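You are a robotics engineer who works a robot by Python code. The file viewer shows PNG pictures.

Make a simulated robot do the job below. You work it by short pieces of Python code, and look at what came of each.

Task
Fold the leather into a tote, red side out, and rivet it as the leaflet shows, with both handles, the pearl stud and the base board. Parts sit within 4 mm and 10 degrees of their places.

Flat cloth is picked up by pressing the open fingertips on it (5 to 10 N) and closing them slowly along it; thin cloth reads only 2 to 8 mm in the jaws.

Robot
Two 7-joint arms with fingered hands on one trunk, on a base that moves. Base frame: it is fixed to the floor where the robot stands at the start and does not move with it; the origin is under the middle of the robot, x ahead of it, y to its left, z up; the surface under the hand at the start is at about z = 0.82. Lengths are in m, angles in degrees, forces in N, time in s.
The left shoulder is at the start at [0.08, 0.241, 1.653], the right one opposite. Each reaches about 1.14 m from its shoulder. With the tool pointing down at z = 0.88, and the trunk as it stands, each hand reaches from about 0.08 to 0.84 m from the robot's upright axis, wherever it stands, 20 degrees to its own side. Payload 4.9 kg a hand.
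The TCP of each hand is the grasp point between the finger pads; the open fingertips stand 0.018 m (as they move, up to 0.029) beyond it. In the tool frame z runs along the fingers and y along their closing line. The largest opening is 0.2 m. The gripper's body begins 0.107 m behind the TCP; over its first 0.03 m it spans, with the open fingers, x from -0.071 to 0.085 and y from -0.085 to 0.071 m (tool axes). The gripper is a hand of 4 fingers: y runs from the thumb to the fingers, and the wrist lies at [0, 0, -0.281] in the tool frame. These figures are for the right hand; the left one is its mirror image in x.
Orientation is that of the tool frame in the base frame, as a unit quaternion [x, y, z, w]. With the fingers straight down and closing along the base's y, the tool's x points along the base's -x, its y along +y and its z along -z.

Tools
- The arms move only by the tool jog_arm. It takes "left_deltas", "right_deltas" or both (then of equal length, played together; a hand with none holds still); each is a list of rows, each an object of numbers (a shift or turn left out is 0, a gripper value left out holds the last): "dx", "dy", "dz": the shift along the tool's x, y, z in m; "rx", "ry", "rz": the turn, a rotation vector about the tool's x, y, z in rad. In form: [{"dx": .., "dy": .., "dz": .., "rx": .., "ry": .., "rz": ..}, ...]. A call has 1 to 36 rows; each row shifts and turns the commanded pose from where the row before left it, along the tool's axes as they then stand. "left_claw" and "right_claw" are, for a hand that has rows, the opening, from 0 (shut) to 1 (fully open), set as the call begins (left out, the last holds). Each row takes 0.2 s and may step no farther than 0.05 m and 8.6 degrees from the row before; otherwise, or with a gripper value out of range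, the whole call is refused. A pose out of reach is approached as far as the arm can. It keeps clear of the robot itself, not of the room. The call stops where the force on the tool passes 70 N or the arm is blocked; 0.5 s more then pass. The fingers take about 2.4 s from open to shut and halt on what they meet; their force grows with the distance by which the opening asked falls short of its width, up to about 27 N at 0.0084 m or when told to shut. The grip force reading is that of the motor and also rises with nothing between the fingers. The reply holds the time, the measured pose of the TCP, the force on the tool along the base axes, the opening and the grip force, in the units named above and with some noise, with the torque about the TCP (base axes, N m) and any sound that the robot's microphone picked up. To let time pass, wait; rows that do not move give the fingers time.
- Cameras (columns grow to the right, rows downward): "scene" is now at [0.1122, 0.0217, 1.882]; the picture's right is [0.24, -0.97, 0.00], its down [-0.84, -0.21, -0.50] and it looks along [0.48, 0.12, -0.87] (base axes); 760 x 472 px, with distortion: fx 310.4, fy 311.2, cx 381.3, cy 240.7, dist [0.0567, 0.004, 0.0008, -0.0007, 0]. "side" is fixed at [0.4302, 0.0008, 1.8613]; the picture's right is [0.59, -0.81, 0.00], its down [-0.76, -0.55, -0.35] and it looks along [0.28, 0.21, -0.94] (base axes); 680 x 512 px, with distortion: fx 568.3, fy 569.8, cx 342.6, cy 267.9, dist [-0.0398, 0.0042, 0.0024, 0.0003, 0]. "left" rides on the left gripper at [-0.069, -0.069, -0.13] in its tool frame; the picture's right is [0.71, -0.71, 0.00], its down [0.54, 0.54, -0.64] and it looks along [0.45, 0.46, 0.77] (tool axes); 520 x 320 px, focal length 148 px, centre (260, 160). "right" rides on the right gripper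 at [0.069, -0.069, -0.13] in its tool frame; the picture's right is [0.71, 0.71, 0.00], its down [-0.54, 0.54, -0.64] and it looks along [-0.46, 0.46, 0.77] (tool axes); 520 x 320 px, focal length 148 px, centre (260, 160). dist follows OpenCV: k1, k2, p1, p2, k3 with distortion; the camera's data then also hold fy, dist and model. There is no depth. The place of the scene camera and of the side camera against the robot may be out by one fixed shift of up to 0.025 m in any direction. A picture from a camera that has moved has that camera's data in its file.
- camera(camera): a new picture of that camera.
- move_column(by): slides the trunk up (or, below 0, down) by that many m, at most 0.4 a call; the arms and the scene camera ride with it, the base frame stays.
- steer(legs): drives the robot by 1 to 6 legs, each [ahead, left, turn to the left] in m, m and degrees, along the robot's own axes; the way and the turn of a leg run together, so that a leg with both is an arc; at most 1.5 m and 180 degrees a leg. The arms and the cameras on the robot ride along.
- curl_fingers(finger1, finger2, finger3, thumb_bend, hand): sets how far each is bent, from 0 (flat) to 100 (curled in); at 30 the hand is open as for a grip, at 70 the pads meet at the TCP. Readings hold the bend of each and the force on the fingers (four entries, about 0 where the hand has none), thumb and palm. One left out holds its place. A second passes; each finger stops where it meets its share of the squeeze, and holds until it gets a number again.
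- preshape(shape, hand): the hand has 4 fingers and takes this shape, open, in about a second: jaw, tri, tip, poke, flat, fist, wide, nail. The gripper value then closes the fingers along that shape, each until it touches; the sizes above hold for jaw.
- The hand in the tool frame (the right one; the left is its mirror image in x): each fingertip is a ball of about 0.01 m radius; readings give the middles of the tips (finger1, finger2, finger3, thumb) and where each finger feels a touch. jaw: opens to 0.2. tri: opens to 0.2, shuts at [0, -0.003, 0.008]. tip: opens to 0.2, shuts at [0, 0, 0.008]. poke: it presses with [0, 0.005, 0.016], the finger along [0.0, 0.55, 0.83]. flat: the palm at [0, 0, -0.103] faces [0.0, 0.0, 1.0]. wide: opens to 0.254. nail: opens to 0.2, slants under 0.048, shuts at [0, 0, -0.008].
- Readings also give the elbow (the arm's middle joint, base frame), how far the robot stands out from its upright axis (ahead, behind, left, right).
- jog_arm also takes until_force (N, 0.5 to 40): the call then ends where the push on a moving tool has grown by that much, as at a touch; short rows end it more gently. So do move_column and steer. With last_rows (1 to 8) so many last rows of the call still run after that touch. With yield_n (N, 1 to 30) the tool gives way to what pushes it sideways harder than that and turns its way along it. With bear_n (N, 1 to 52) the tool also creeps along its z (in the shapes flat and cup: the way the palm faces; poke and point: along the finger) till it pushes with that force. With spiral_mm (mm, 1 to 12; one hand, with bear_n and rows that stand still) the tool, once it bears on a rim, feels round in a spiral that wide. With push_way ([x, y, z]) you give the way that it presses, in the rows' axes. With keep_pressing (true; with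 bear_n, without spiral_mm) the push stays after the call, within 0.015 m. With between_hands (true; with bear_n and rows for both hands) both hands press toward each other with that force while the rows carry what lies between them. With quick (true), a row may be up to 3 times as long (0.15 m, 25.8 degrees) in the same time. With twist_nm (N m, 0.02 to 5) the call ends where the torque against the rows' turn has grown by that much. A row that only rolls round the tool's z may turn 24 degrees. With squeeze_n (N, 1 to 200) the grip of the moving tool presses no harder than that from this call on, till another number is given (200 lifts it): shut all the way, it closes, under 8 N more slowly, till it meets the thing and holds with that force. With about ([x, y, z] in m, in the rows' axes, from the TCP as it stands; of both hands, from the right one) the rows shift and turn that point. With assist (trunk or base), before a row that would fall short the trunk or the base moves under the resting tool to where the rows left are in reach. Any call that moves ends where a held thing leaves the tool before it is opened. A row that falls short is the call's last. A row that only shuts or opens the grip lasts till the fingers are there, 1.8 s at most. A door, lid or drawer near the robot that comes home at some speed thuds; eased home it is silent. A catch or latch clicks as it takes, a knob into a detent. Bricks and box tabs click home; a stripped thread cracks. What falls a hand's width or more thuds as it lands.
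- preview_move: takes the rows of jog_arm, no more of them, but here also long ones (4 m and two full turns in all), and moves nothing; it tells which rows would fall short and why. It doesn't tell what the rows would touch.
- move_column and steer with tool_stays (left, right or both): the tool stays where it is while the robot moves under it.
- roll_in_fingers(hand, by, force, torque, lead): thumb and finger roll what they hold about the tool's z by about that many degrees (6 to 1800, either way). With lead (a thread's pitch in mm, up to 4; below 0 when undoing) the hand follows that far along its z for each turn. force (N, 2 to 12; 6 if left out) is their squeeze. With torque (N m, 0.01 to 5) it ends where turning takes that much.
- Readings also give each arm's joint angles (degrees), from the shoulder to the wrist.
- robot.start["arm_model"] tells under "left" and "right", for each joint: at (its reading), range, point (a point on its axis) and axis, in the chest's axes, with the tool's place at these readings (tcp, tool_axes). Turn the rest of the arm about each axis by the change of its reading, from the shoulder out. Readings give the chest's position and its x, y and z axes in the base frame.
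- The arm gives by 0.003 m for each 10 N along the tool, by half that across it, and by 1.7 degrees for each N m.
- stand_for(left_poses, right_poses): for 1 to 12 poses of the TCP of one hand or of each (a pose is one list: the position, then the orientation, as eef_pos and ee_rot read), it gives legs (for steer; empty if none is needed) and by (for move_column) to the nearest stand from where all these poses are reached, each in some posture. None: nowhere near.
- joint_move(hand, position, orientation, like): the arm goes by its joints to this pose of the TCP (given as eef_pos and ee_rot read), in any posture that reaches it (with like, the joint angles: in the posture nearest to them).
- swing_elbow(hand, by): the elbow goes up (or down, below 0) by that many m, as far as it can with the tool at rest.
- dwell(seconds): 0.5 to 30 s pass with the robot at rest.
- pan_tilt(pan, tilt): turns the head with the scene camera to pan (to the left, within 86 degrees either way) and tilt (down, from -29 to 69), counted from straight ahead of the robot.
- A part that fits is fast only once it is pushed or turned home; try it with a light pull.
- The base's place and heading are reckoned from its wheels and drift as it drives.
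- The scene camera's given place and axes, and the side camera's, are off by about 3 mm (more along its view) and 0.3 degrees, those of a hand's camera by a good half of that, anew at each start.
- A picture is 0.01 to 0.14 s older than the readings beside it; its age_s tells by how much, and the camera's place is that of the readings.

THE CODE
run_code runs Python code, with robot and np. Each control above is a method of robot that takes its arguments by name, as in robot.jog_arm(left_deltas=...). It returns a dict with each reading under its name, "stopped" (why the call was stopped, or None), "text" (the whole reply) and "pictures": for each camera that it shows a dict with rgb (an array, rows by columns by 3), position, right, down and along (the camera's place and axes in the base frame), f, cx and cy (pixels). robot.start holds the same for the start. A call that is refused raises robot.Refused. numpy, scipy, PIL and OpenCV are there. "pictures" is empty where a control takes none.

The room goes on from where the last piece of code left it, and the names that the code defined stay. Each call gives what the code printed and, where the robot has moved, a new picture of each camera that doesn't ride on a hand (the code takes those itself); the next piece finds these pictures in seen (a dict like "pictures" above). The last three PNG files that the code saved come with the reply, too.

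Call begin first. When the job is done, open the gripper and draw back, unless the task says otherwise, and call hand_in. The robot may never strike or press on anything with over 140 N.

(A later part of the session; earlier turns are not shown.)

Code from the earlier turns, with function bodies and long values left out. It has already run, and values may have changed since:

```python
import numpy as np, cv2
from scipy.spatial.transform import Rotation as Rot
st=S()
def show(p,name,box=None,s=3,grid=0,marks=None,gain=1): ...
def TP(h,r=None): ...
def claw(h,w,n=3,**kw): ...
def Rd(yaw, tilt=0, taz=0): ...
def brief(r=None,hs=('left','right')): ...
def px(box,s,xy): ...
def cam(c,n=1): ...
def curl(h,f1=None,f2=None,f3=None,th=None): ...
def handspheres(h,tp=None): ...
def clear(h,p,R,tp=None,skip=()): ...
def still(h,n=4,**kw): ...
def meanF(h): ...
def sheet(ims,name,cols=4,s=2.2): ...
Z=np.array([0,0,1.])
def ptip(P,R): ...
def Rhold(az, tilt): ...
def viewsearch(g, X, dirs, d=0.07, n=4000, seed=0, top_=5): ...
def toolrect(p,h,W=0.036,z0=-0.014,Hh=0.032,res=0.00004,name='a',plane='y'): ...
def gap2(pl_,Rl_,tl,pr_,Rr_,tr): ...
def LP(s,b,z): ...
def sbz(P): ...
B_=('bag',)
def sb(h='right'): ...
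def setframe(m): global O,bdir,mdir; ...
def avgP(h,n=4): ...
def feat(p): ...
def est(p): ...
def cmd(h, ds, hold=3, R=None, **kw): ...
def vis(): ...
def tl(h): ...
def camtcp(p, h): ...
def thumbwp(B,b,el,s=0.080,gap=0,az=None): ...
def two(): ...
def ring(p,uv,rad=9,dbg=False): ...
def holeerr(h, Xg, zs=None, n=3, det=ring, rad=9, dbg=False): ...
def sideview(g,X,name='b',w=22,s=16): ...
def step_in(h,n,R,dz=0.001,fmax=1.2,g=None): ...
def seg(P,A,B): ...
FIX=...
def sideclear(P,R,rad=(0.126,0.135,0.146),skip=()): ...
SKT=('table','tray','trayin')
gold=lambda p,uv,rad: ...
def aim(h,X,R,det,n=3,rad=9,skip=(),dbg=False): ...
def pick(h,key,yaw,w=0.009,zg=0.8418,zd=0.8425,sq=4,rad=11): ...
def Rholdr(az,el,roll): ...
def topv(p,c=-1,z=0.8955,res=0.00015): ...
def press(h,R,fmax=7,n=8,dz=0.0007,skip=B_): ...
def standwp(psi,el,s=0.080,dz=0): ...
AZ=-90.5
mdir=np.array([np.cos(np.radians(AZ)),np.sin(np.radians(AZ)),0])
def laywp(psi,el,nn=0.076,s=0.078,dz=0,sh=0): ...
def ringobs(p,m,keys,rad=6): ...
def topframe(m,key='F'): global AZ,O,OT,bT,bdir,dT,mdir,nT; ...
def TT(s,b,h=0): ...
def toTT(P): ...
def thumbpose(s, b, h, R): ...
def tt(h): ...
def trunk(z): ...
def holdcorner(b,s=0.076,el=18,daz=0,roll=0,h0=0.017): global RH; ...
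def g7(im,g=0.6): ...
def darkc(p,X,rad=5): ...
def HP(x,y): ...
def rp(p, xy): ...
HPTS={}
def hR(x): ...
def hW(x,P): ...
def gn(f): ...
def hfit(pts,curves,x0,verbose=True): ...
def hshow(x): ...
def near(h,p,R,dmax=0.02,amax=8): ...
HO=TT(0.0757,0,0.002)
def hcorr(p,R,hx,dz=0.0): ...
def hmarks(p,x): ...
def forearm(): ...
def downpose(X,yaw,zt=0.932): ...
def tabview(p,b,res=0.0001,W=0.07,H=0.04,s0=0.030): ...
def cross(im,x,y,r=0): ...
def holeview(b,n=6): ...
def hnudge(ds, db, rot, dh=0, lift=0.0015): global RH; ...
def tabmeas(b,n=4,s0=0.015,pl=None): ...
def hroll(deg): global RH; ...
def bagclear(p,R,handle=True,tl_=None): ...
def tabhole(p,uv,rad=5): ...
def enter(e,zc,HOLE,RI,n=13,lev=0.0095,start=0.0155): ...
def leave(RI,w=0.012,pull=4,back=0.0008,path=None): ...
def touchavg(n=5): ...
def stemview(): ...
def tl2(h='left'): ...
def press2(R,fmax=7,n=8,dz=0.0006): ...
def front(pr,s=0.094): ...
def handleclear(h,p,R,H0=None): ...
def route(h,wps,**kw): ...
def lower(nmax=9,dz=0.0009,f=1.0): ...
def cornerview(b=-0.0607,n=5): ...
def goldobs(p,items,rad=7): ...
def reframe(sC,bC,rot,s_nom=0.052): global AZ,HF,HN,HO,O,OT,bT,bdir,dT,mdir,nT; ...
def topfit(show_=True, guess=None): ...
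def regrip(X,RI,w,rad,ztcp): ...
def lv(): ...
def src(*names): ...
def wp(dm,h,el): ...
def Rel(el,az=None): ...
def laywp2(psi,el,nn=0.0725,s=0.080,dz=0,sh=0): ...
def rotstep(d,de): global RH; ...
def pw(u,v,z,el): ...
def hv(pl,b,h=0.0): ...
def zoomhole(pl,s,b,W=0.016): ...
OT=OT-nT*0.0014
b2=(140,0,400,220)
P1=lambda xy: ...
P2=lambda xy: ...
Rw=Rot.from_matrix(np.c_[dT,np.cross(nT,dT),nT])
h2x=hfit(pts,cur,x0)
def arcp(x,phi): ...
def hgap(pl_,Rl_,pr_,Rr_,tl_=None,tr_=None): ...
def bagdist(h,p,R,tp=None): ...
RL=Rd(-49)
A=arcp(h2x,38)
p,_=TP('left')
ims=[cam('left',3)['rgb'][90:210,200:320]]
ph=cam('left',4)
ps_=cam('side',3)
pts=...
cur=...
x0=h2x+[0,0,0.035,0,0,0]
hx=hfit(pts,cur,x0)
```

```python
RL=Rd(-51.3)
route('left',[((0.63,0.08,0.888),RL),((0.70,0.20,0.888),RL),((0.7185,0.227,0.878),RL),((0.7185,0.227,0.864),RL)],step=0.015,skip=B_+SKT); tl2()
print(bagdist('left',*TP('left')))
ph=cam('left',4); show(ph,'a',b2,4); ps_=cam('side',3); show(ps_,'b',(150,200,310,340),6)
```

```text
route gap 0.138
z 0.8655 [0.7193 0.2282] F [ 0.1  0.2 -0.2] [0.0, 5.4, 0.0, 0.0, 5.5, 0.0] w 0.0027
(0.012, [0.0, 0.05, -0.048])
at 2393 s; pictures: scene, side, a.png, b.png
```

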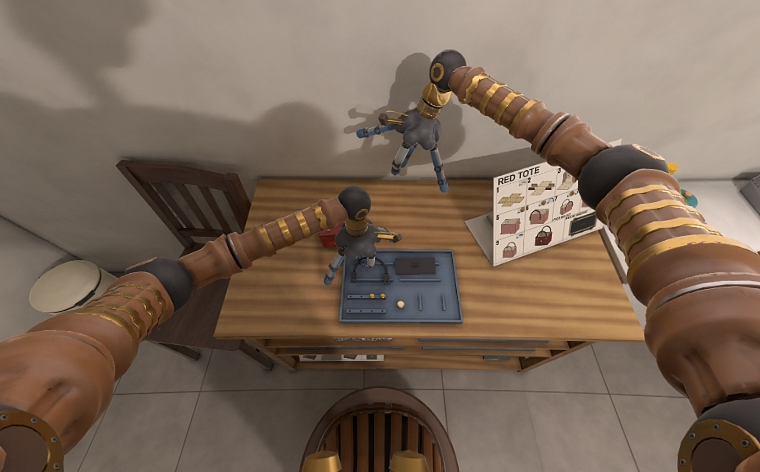

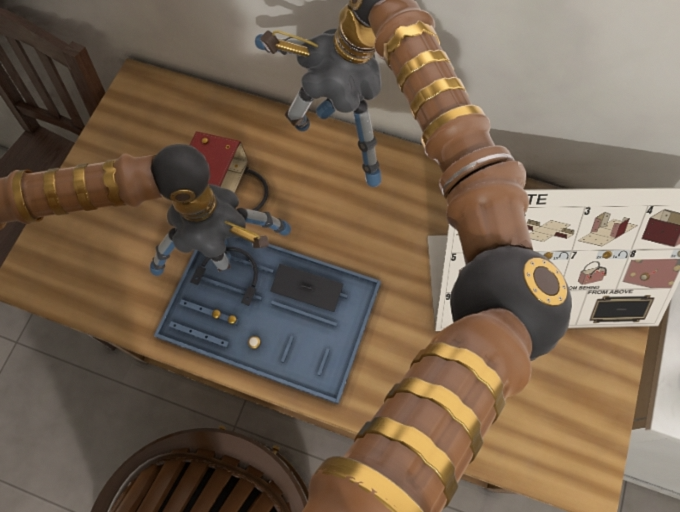

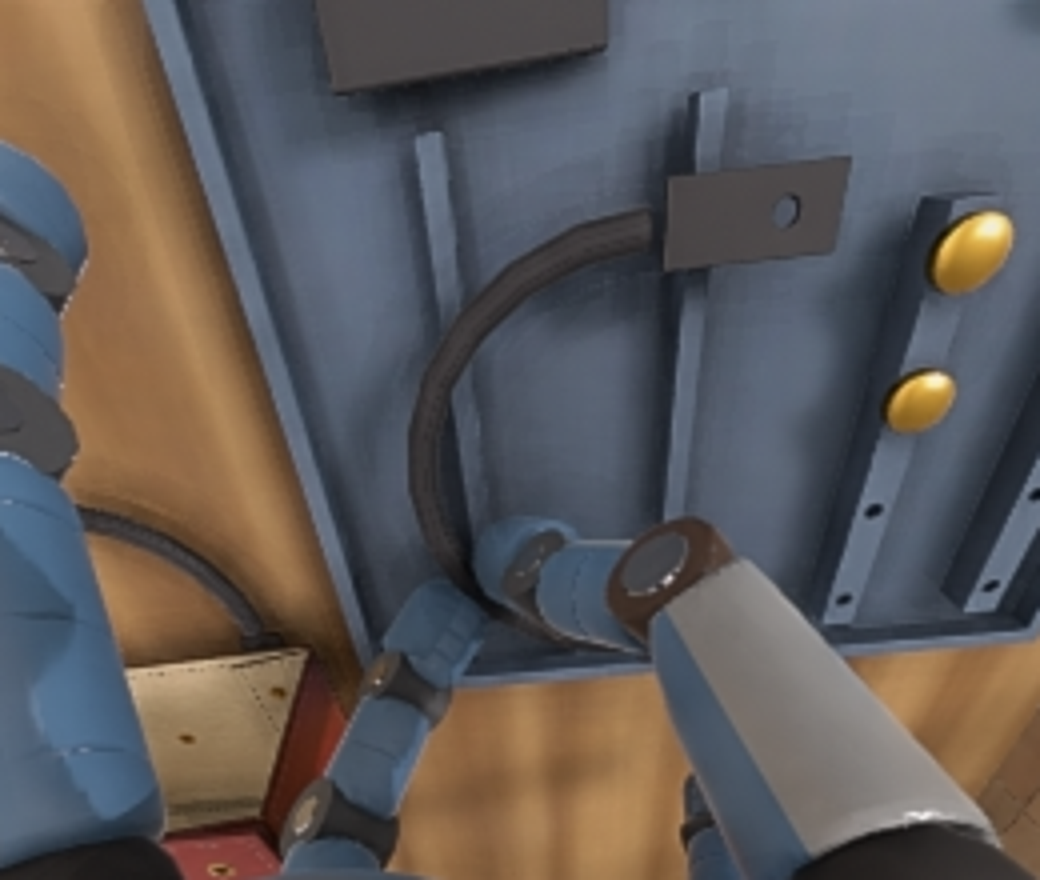

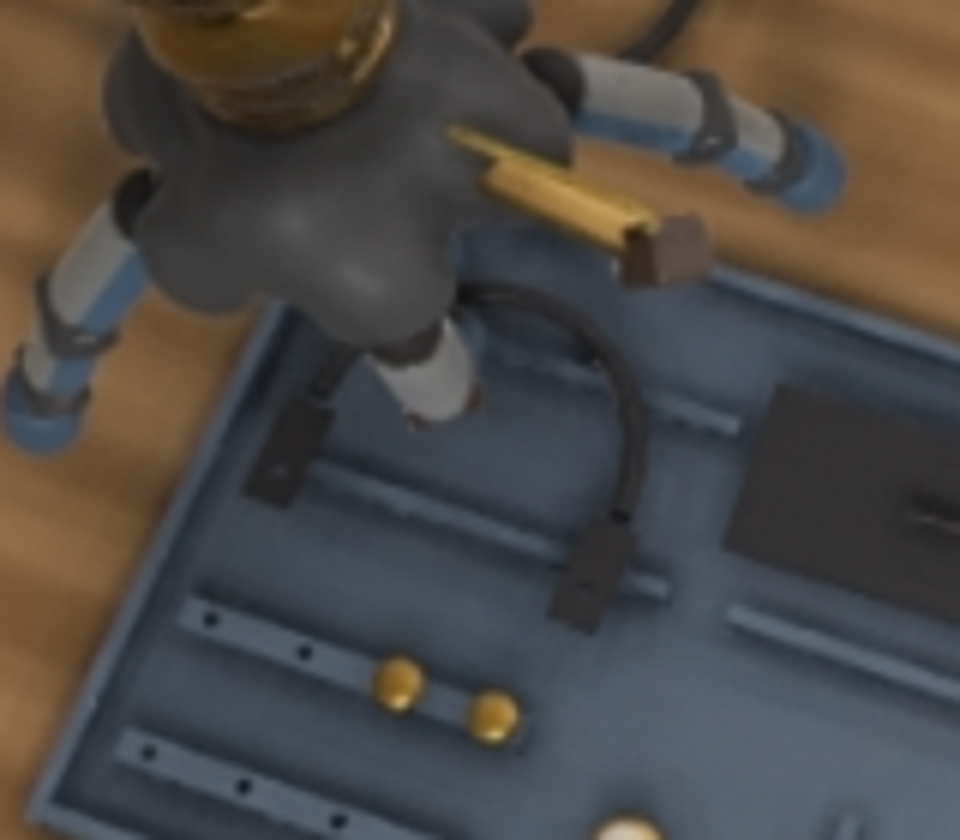

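```python
cmd('left',[(0,-0.003,-0.004)],R=RL,skip=B_+SKT); tl2()
for i in range(12):
    cmd('left',[(0,0,-0.0012)],R=RL,hold=4,skip=B_+SKT); tl2()
    if meanF('left')[2]>0.9 or TP('left')[0][2]<0.848: break
cmd('left',[(0,0,0.0005)],R=RL,hold=2,skip=B_+SKT)
claw('left',0.008,n=5,skip=B_+SKT); tl2()
cmd('left',[(0,0,0.002)]*2,R=RL,skip=B_+SKT); claw('left',0.013,n=4,squeeze_n=200,skip=B_+SKT)
cmd('left',[(0,0,0.005)]*4,R=RL,skip=B_+SKT); tl2()
route('left',[((0.70,0.19,0.89),Rd(-25)),((0.680,0.165,0.885),Rd(5))],step=0.02,skip=B_+SKT); brief(hs='left')
ph1=cam('left',4); show(ph1,'a',b2,4); ps_=cam('side',3); show(ps_,'b',(150,200,310,340),6)
```

```text
z 0.8606 [0.7185 0.2235] F [ 0.1 -0.1 -0.3] [0.0, 5.5, 0.0, 0.1, 5.5, 0.0] w 0.0027
z 0.8597 [0.7196 0.2225] F [-0.3  0.1  0.2] [0.1, 5.5, 0.0, 0.0, 5.6, 0.0] w 0.0027
z 0.8573 [0.7203 0.223 ] F [ 0.1  0.1 -0.2] [0.1, 5.6, 0.1, 0.0, 5.5, 0.0] w 0.0027
z 0.8563 [0.72  0.224] F [ 0.1  0.1 -0.2] [0.1, 5.5, 0.1, 0.0, 5.6, 0.1] w 0.0027
z 0.8559 [0.7196 0.2235] F [-0.2  0.   0. ] [0.0, 5.5, 0.0, 0.0, 5.5, 0.1] w 0.0027
z 0.8548 [0.7192 0.2249] F [ 0.1 -0.1  0.1] [0.1, 5.4, 0.1, 0.0, 5.5, 0.1] w 0.0027
z 0.8522 [0.7191 0.2235] F [-0.3 -0.1 -0.4] [0.1, 5.5, 0.1, 0.0, 5.5, 0.0] w 0.0027
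z 0.8526 [0.7183 0.225 ] F [-0.3  0.1 -0. ] [0.0, 5.9, 0.0, 0.1, 5.9, 0.1] w 0.0022
z 0.8504 [0.7199 0.225 ] F [-0.   0.2 -0.1] [0.0, 5.9, 0.0, 0.0, 5.8, 0.0] w 0.0022
z 0.8502 [0.7197 0.2236] F [-0.2 -0.3  0.2] [0.1, 5.8, 0.0, 0.0, 5.7, 0.0] w 0.0023
z 0.8502 [0.721 0.224] F [0.1 0.  0. ] [0.0, 5.6, 0.1, 0.0, 5.8, 0.0] w 0.0024
z 0.8475 [0.7187 0.2242] F [-0.3  0.3  0.4] [0.0, 5.9, 0.0, 0.0, 6.1, 0.1] w 0.0024
z 0.8474 [0.7187 0.2242] F [-0.1  0.1  0. ] [0.0, 0.0, 0.1, 0.0, 0.4, 0.1] w 0.0075
z 0.8710 [0.7202 0.2258] F [-0.  -0.2  0.2] [0.0, 0.1, 0.0, 0.1, 0.1, 0.1] w 0.0122
route gap 0.106
t=2414.3 stopped=None
 left p=[0.6801 0.1641 0.886 ] z=[-0.002  0.002 -1.   ] y=[-0.093  0.996  0.002] F=[ 0.3  0.  -0.5] w=0.0122 gf=0.0 ff=[0.0, 0.1, 0.1, 0.0, 0.0, 0.1] J=[  31   32  -85   98   33 -100  153]
at 2414 s; pictures: scene, side, a.png, b.png
```

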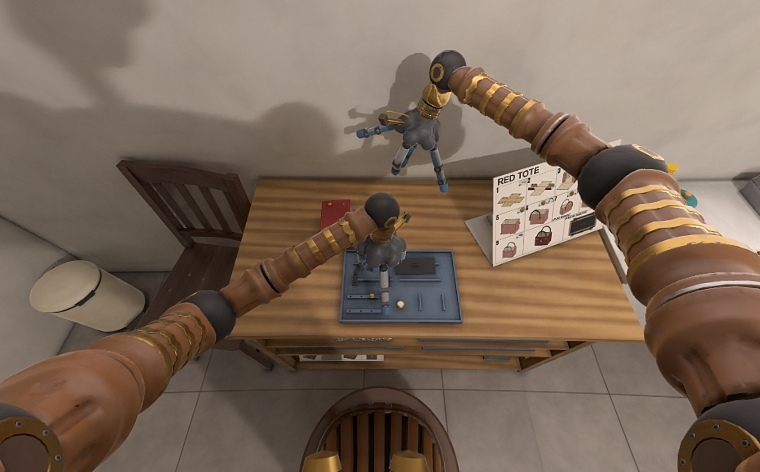

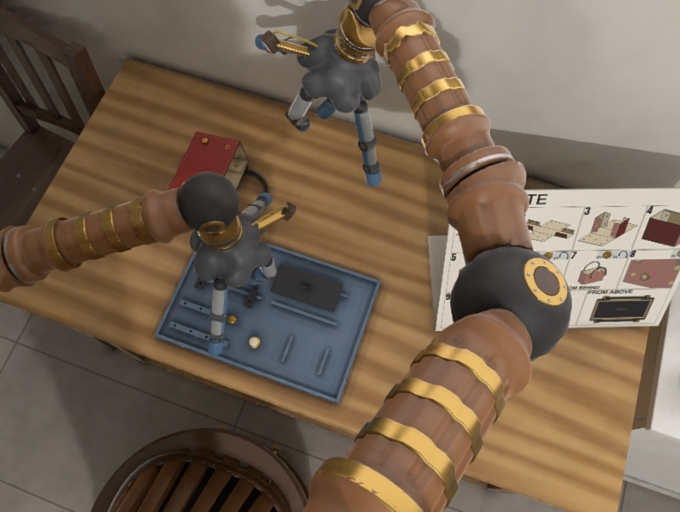

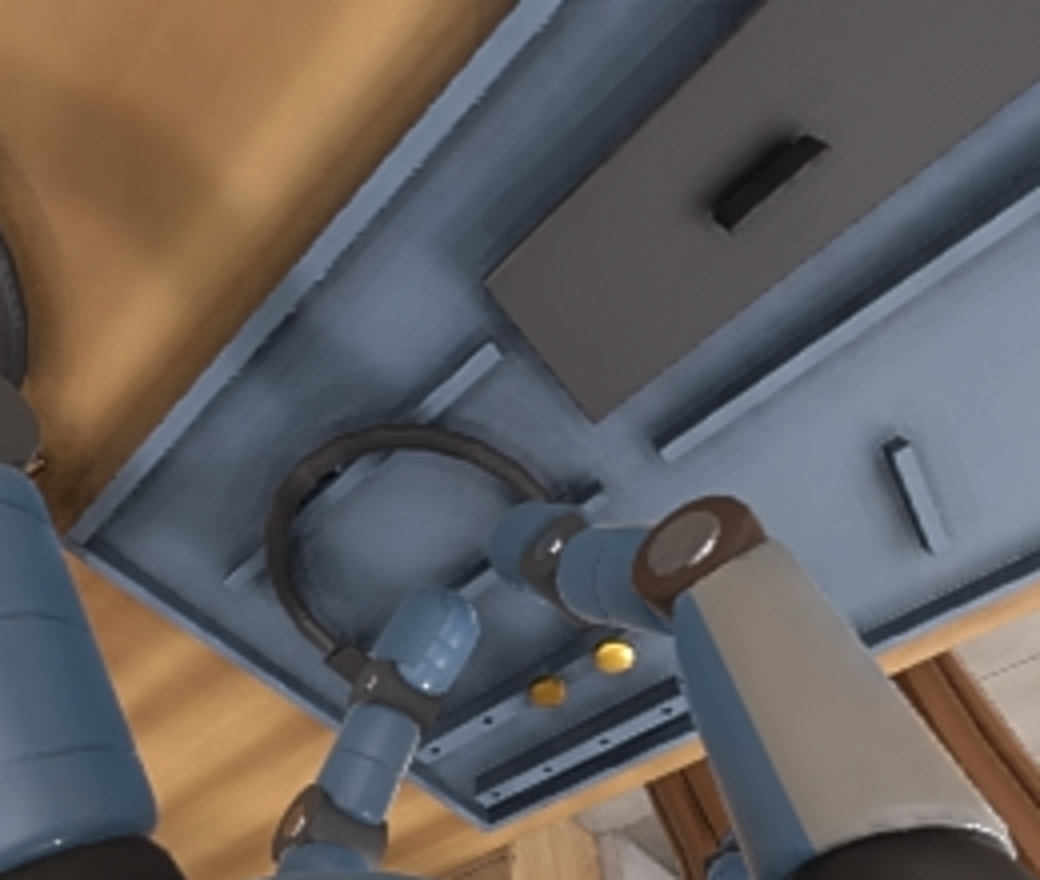

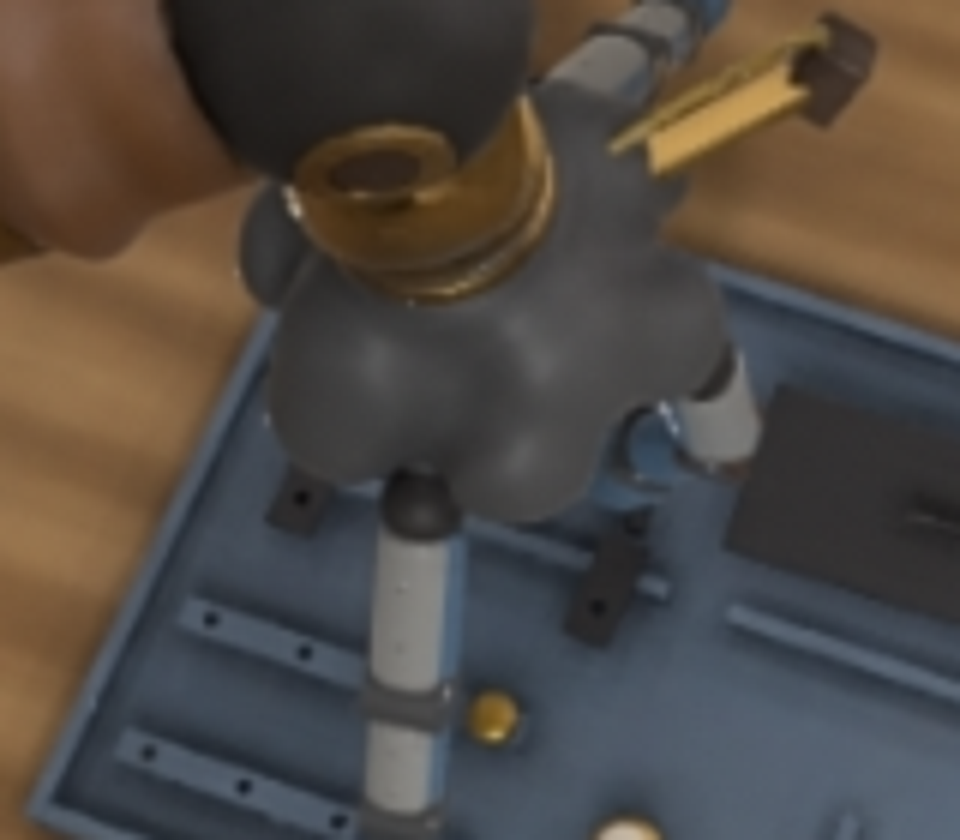

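```python
bs=(150,200,310,340)
pts=[(ps_,'n',px(bs,6,(598,607))),(ps_,'f',px(bs,6,(301,497))),(ph1,'fbo',P2((325,659))),(ph1,'fbi',P2((353,640)))]
cur=[(ph1,[P2(q) for q in ((535,492),(495,462),(445,440),(390,434),(335,450),(293,488),(276,540),(287,595),(320,638))])]
x0=np.r_[0.649,0.193,0.8385,(Rot.from_euler('z',0,degrees=True)*Rw.inv()).as_rotvec()]
hx=hfit(pts,cur,x0)
for k in ('n','f'): print(k,hW(hx,HPTS[k])[0].round(4))
B=arcp(hx,-80.6); print(B,hR(hx).as_euler('zyx',degrees=True))
assert np.linalg.norm(B-[0.688,0.143,0.839])<0.006
RL=Rd(5); print(sideclear(B,RL,rad=(0.123,0.135,0.146)))
route('left',[(np.r_[B[:2],0.868],RL)],step=0.01,skip=B_+SKT)
p,_=TP('left'); cmd('left',[np.r_[(B-p)[:2],0.855-p[2]]/2]*2,R=RL,skip=B_+SKT); tl2()
p,_=TP('left'); cmd('left',[(0,0,(0.8473-p[2])/3)]*3,R=RL,hold=4,skip=B_+SKT); tl2()
show(cam('left',3),'a',(190,80,330,220),6)
```

```text
res [-0.3 -0.4 -0.   0.2 -0.   0.1 -0.3  0.1 -0.3  0.8  0.4 -0.3 -0.4 -0.1  0.2 -0.  -0.4]
n [0.6479 0.1432 0.8387]
f [0.6483 0.2446 0.8386]
[0.6869 0.1437 0.8388] [-0.2076 -0.1622 -0.0699]
-0.0025083165275326304
route gap 0.096
z 0.8553 [0.688  0.1443] F [0.2 0.8 0.2] [0.1, 0.0, 0.1, 0.0, 0.1, 0.0] w 0.0122
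z 0.8483 [0.6882 0.1451] F [-0.   0.3  0.1] [0.1, 0.0, 0.0, 0.0, 0.0, 0.1] w 0.0122
at 2418 s; pictures: scene, side, a.png
```

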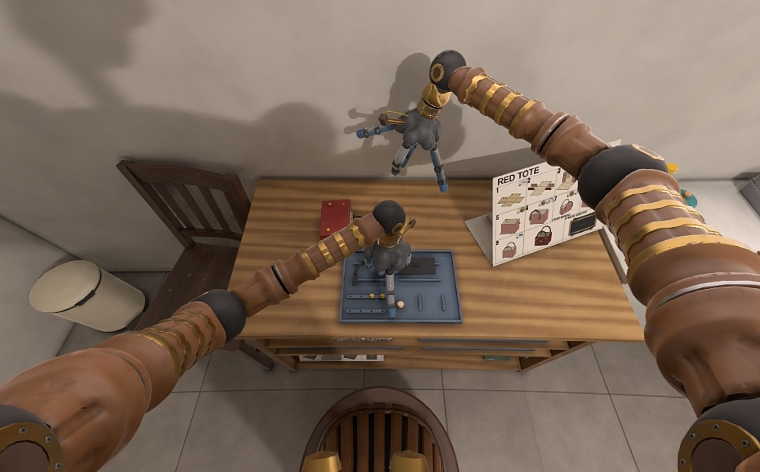

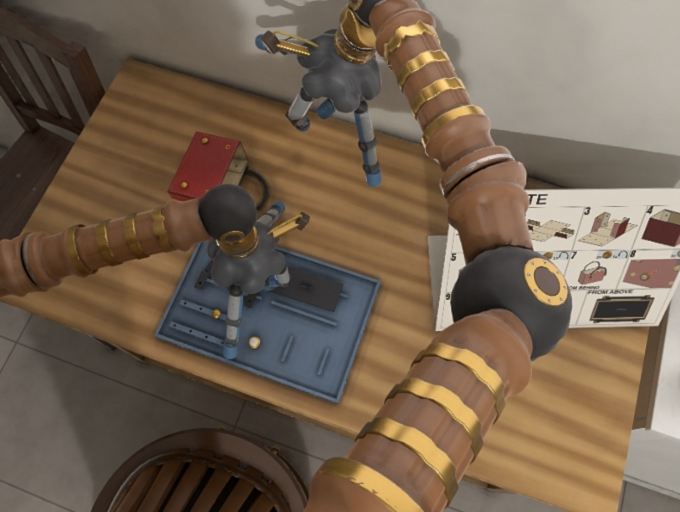

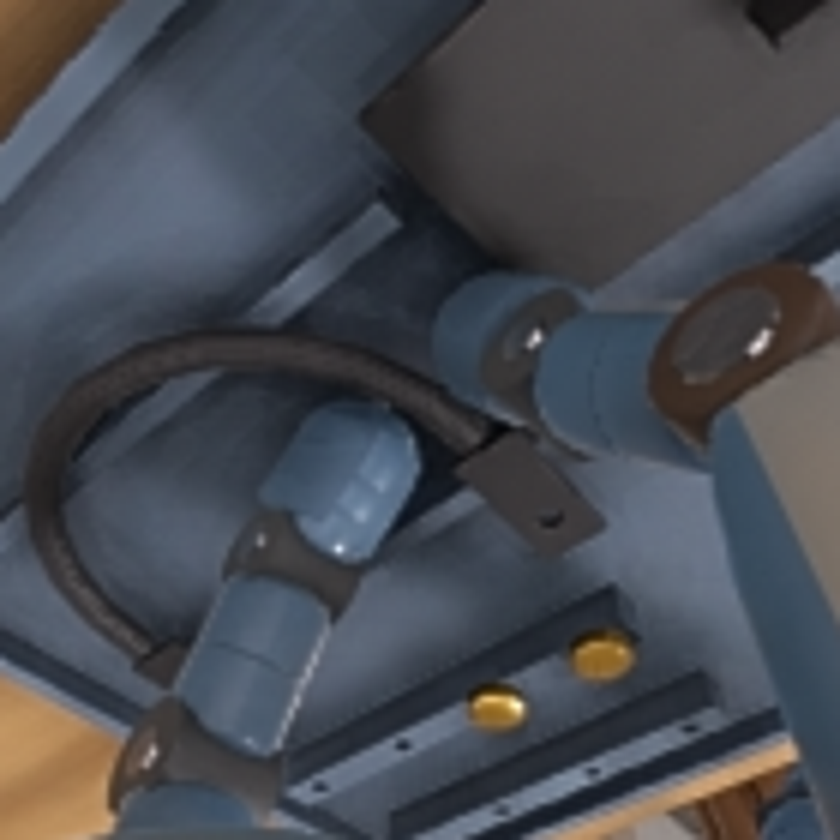

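```python
cmd('left',[(-0.0007,-0.001,-0.001)],R=RL,skip=B_+SKT)
claw('left',0,n=8,squeeze_n=5,skip=B_+SKT); tl2(); tl('left')
cmd('left',[(0,0,0.003)]*4+[(0,0,0.01)]*4,R=RL,hold=4,skip=B_+SKT); tl('left')
ph=cam('left',4); b3=(150,80,330,240); show(ph,'a',b3,6)
# nominal target over the bag
hp_=np.r_[hx[:3]+(TP('left')[0]-np.array([0.6875,0.144,0.8473])),hx[3:]]
pT,RT_=hcorr(TP('left')[0],RL,hp_,dz=0.025); print(pT,RT_.as_euler('zyx',degrees=True),(RT_*Rd(-83).inv()).as_rotvec(degrees=True))
```

```text
z 0.8469 [0.6859 0.1442] F [-0.1  0.1  0.3] [0.0, 5.6, 0.0, 0.1, 5.7, 0.0] w 0.0016
z 0.8469 [0.6859 0.1442] F [-0.1  0.1  0.3] ff 5.6 5.7 w 0.0016 touch [-0.001, 0.0048, 0.0096] [0.0013, -0.0039, 0.0094]
z 0.8998 [0.6862 0.1451] F [-0.3 -0.5 -0. ] ff 5.1 5.4 w 0.0012 touch [-0.0019, 0.0036, 0.0086] [0.0, -0.0029, 0.009]
[0.8058 0.2461 0.9411] [-97.6441   0.34   177.3346] [-2.6673 -0.3249  0.6519]
at 2424 s; pictures: scene, side, a.png
```

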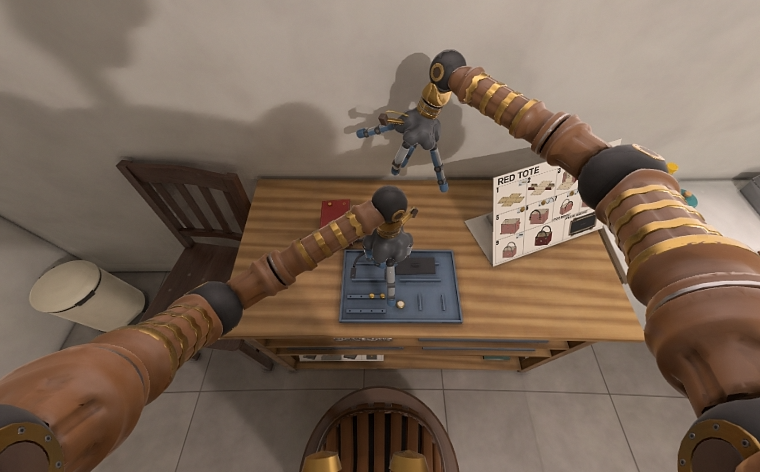

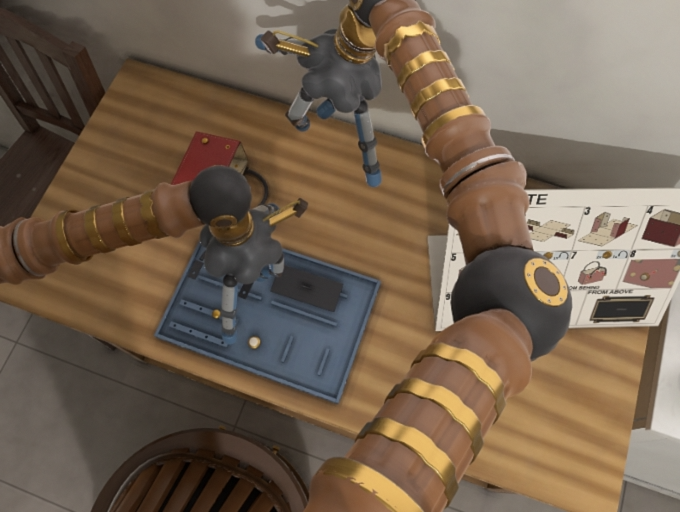

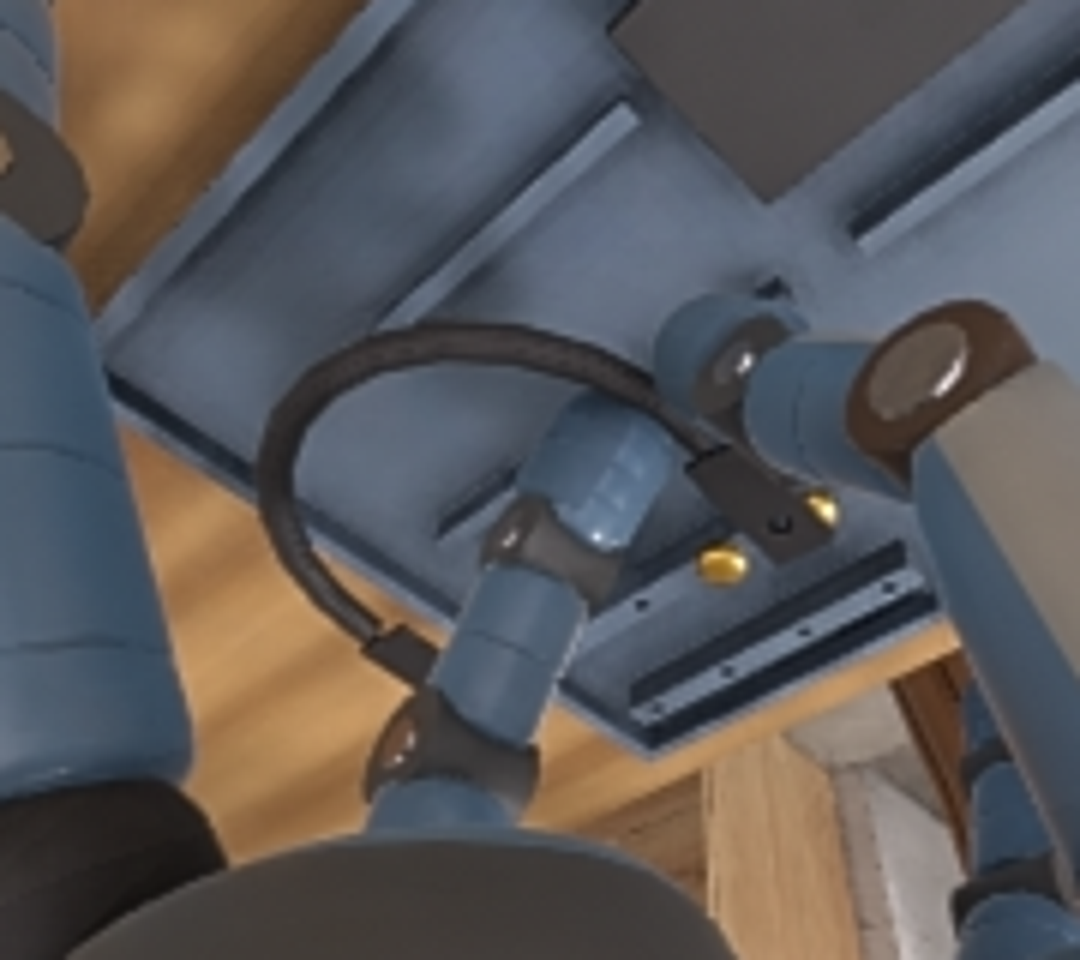

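```python
route('left',[((0.69,0.15,0.955),Rd(0)),((0.74,0.19,0.96),Rd(-45)),(pT+Z*0.012,RT_),(pT,RT_)],step=0.012,ang=4,skip=B_); tl('left')
for i in range(4):
    curl('left',f1=55); print(st.r['left_bend'],st.r['left_finger forces'])
    if st.r['left_bend'][0]>=41: break
trunk(1.45); tl('left')
ph=cam('left',5); show(ph,'a',b3,6); ps_=cam('side',3); show(ps_,'b',(160,110,320,250),6); pr=cam('right',4); show(pr,'c',s=2)
```

```text
route gap 0.075
z 0.9405 [0.8054 0.246 ] F [ 0.5 -0.2  0. ] ff 5.8 5.9 w 0.0009 touch [-0.0014, 0.0042, 0.0096] [-0.0003, -0.0043, 0.0099]
[27.0, 69.0, 22.0, 70.0] [0.0, 4.8, 0.1, 0.0, 4.9, 0.0]
[32.0, 69.0, 22.0, 70.0] [0.0, 4.8, 0.0, 0.0, 5.0, 0.0]
[36.0, 69.0, 22.0, 70.0] [0.1, 4.8, 0.0, 0.0, 5.0, 0.0]
[39.0, 69.0, 22.0, 70.0] [0.0, 4.8, 0.0, 0.0, 5.0, 0.0]
z 0.9426 [0.8058 0.2456] F [ 1.2  0.3 -0.8] ff 4.8 5.0 w 0.0694 touch [-0.002, 0.0044, 0.0098] [-0.0005, -0.0034, 0.0101]
at 2436 s; pictures: scene, side, a.png, b.png, c.png
```

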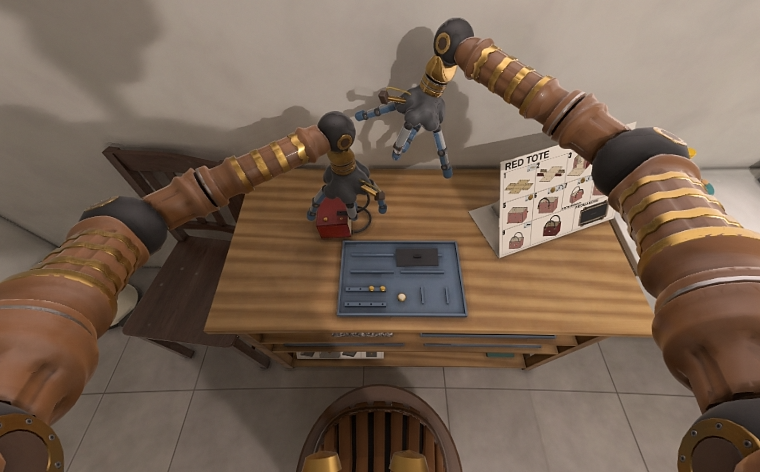

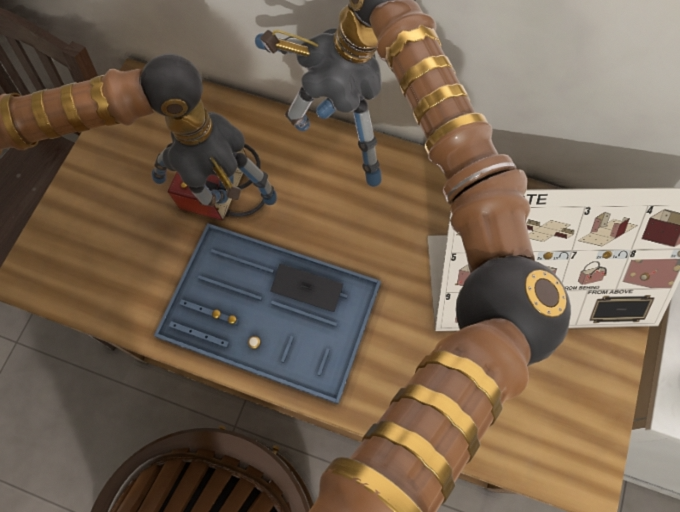

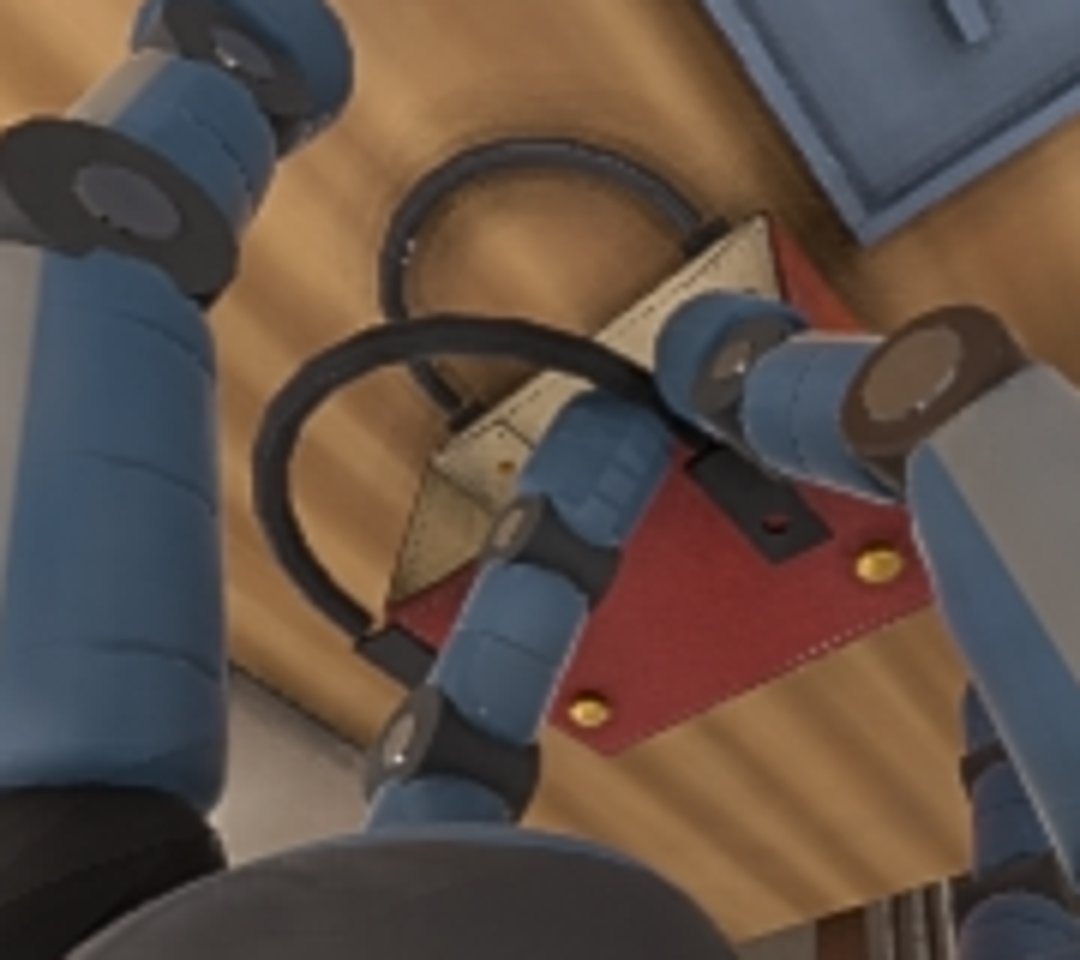

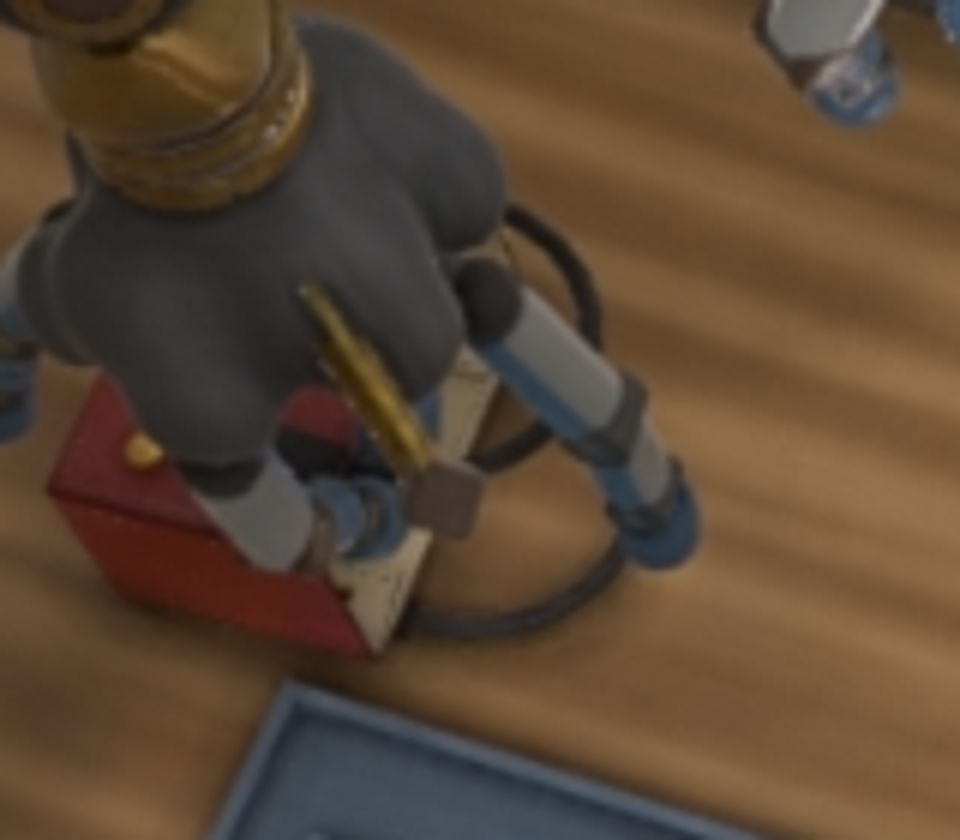

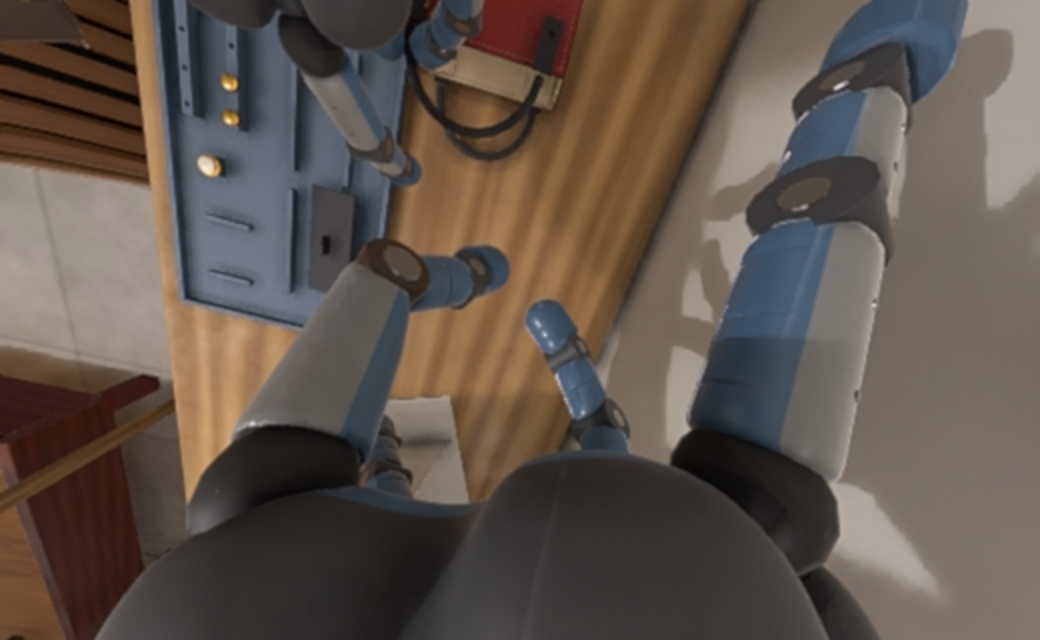

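```python
P3=lambda xy: px(b3,6,xy); PR=lambda xy: (np.array(xy)+0.5)/2-0.5
pts=[(ph,'n',P3((776,523))),(ph,'nbi',P3((685,465))),(ph,'neo',P3((832,538))),(ph,'nei',P3((777,565))),(ph,'fbo',P3((355,647))),(ph,'fbi',P3((392,623))),(pr,'f',PR((553,35)))]
cur=[(ph,[P3(q) for q in ((620,375),(560,348),(480,333),(400,338),(330,368),(283,420),(270,485),(290,555),(340,610))]),(pr,[PR(q) for q in ((535,88),(522,110),(500,128),(470,133),(442,121),(423,100))])]
hx=hfit(pts,cur,np.r_[HO+nT*0.025,0,0,0]); hshow(hx); print(np.degrees(hx[3:]), toTT(arcp(hx,-80.6)), toTT(TP('left')[0]+TP('left')[1].apply([0,0,0.008])))
for i in range(3):
    curl('left',f1=55); print(st.r['left_bend'],st.r['left_finger forces'])
    if st.r['left_bend'][0]>=43: break
pL,RL=hcorr(*TP('left'),hx,dz=0.002); print(pL,(RL*Rd(-83).inv()).as_rotvec(degrees=True),bagclear(pL,RL,False),bagdist('left',pL,RL),[toTT(pL+RL.apply(t)) for t in tt('left')])
show(pr,'c',(190,0,310,90),8,marks=hmarks(pr,hx))
```

```text
res [-1.  -0.1 -1.7  0.3 -0.5  0.  -1.8  0.4 -0.8 -0.5  0.2 -0.4 -2.4 -0.8  0.3  0.2  0.2 -0.   0.   0.2  0.3 -0.3 -0.1 -0.8 -0.6 -1.  -1.3 -1.  -0.3]
near [0.0761 0.0501 0.0284] far [ 0.081  -0.0512  0.0251] apex [0.1598 0.0035 0.0236] [0.854  0.2032 0.9316]
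[ 2.2226  1.7712 -2.8875] [0.115  0.0513 0.0269] [0.1159 0.0498 0.0289]
[42.0, 69.0, 22.0, 70.0] [0.1, 4.8, 0.0, 0.1, 5.0, 0.0]
[44.0, 69.0, 22.0, 70.0] [0.1, 4.8, 0.1, 0.1, 5.0, 0.0]
[0.8069 0.2453 0.9194] [-5.108  -2.3147  3.5472] [np.float64(0.081), np.float64(-0.005)] (-0.007, [0.121, 0.0, 0.004]) [array([0.1868, 0.0383, 0.0002]), array([0.1138, 0.037 , 0.0042]), array([-0.0044,  0.0654,  0.0042]), array([0.1169, 0.0587, 0.0046])]
at 2437 s; pictures: scene, side, c.png
```

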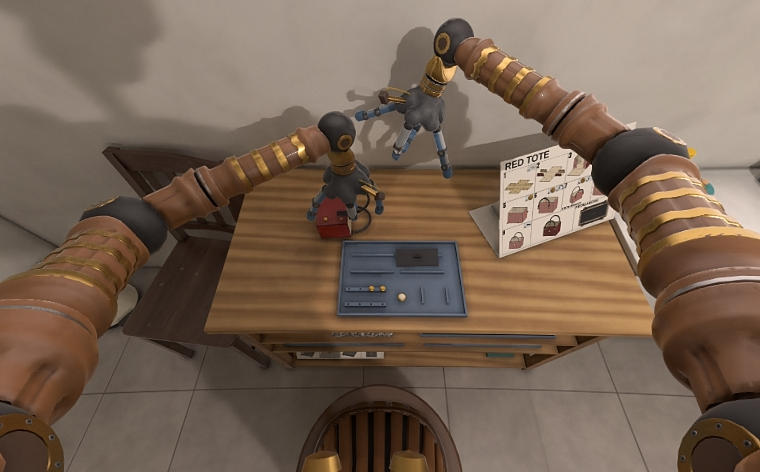

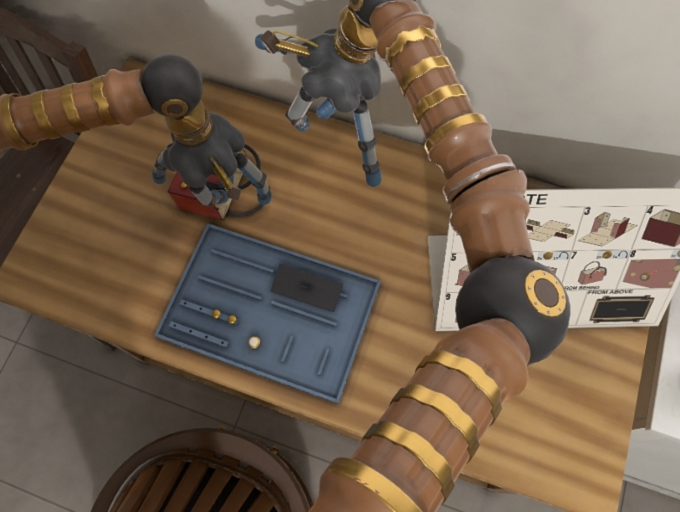

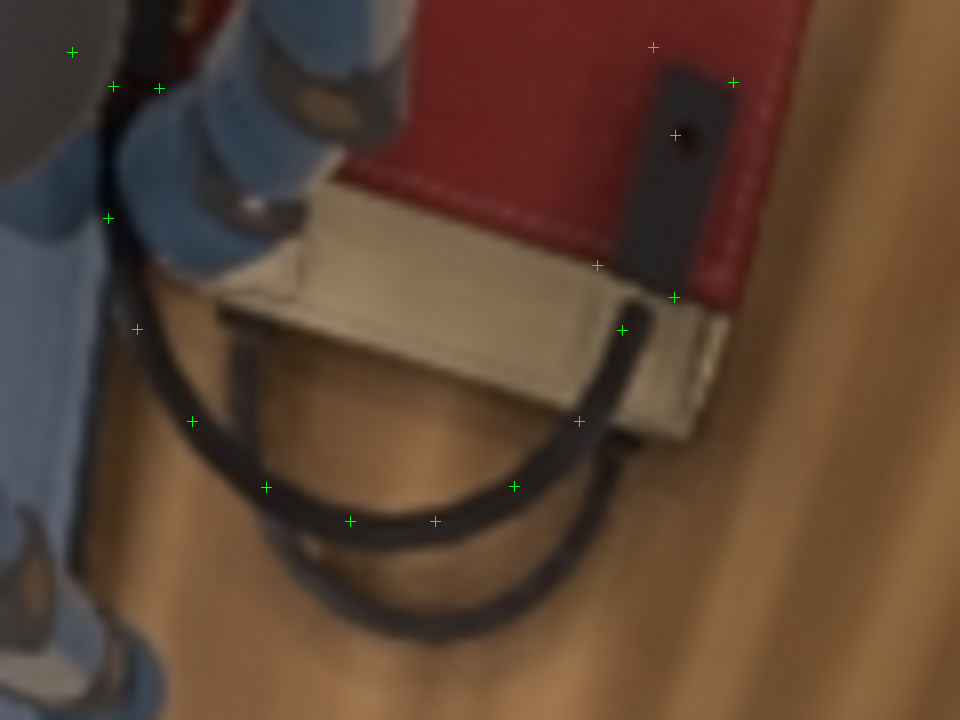

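```python
for i in range(3):
    curl('left',f3=8); print(st.r['left_bend'],st.r['left_finger forces'])
    if st.r['left_bend'][2]<=12: break
pL,RL=hcorr(*TP('left'),hx,dz=0.003); print(bagclear(pL,RL,False),bagdist('left',pL,RL))
near('left',pL,RL,dmax=0.03)
route('left',[(pL+Z*0.008,RL),(pL,RL)],step=0.004,skip=B_); still('left',4,skip=B_); tl2()
hN=np.r_[HO+nT*0.003,0,0,0]; APX=arcp(hN,0); RH=Rhold(AZ+4,22); print(APX)
for P,R in (((0.92,0.08,0.98),Rhold(AZ+8,65)),((0.89,0.09,0.925),Rhold(AZ+6,58)),((0.87,0.125,0.915),Rhold(AZ+5,42)),(ptip(APX+mdir*0.035,RH),Rhold(AZ+4,28)),(ptip(APX,RH),RH)):
    print(hgap(*TP('left'),np.array(P),R), {k:round(v,3) for k,v in clear('right',np.array(P),R).items() if k in('table','tray','leaflet','wall')})
```

```text
[44.0, 69.0, 22.0, 70.0] [0.0, 4.8, 0.0, 0.1, 5.1, 0.0]
[44.0, 69.0, 19.0, 70.0] [0.0, 4.8, 0.0, 0.0, 5.0, 0.0]
[44.0, 69.0, 16.0, 70.0] [0.0, 4.8, 0.0, 0.1, 5.0, 0.1]
[np.float64(0.081), np.float64(0.007)] (0.0044, [0.131, 0.0, -0.002])
move 0.0219 m 4.1 deg
route gap 0.079
z 0.9190 [0.8074 0.2462] F [-0.1  0.   0.2] [0.1, 4.7, 0.0, 0.0, 4.9, 0.0] w 0.0575
[0.8574 0.205  0.9129]
(0.0952, [-0.075, 0.0, -0.051], [0.0, -0.043, -0.01]) {'wall': 0.021, 'table': 0.134, 'tray': 0.146, 'leaflet': 0.127}
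(0.06, [-0.081, 0.0, -0.009], [0.0, -0.043, -0.01]) {'wall': 0.051, 'table': 0.077, 'tray': 0.09, 'leaflet': 0.083}
(0.0287, [-0.081, 0.0, -0.009], [0.0, -0.032, -0.001]) {'wall': 0.07, 'table': 0.059, 'tray': 0.078, 'leaflet': 0.03}
(0.0161, [-0.081, 0.0, -0.009], [0.0, -0.032, -0.001]) {'wall': 0.08, 'table': 0.051, 'tray': 0.076, 'leaflet': 0.03}
(0.0194, [-0.075, 0.0, -0.051], [0.0, -0.051, -0.029]) {'wall': 0.081, 'table': 0.046, 'tray': 0.074, 'leaflet': 0.059}
at 2443 s; pictures: scene, side
```

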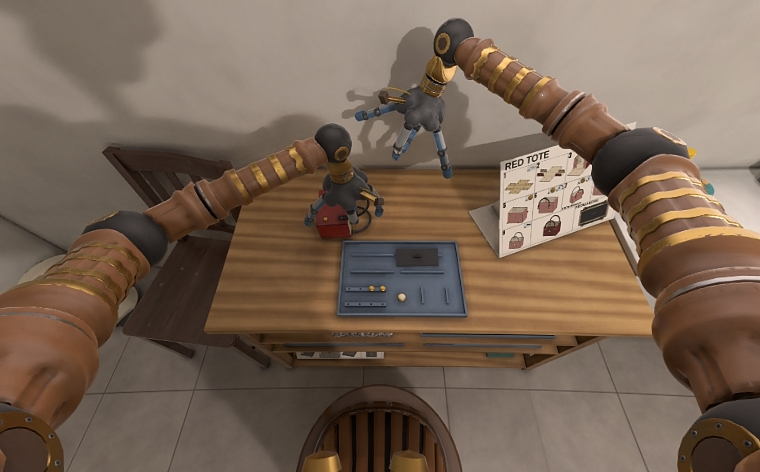

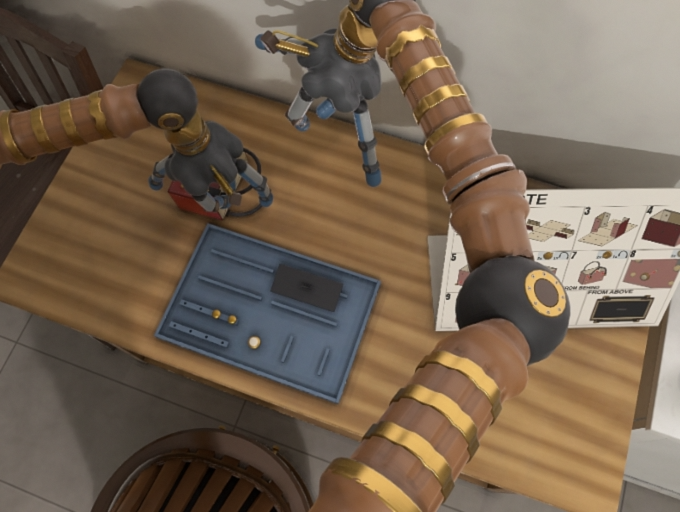

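```python
R3=Rhold(AZ+4,34)
route('right',[((0.91,0.085,1.0),Rhold(AZ+8,65)),((0.89,0.10,0.93),Rhold(AZ+6,60)),((0.872,0.135,0.918),Rhold(AZ+5,47)),(ptip(APX+mdir*0.03,R3),R3)],step=0.02,skip=B_+('other',),mingap=0.012)
print(forearm()); tl2(); 
pr=cam('right',5); b4=(150,30,390,230); show(pr,'a',b4,5,marks=hmarks(pr,hN)); ph=cam('left',5); show(ph,'b',b3,6,marks=hmarks(ph,hN))
```

```text
route gap 0.017
(array([ 0.501, -0.219,  1.136]), array([ 0.884, -0.06 ,  1.075]), 0.075)
z 0.9208 [0.8079 0.2467] F [ 0.2  0.1 -0.2] [0.0, 4.4, 0.0, 0.0, 4.6, 0.1] w 0.0575
at 2447 s; pictures: scene, side, a.png, b.png
```

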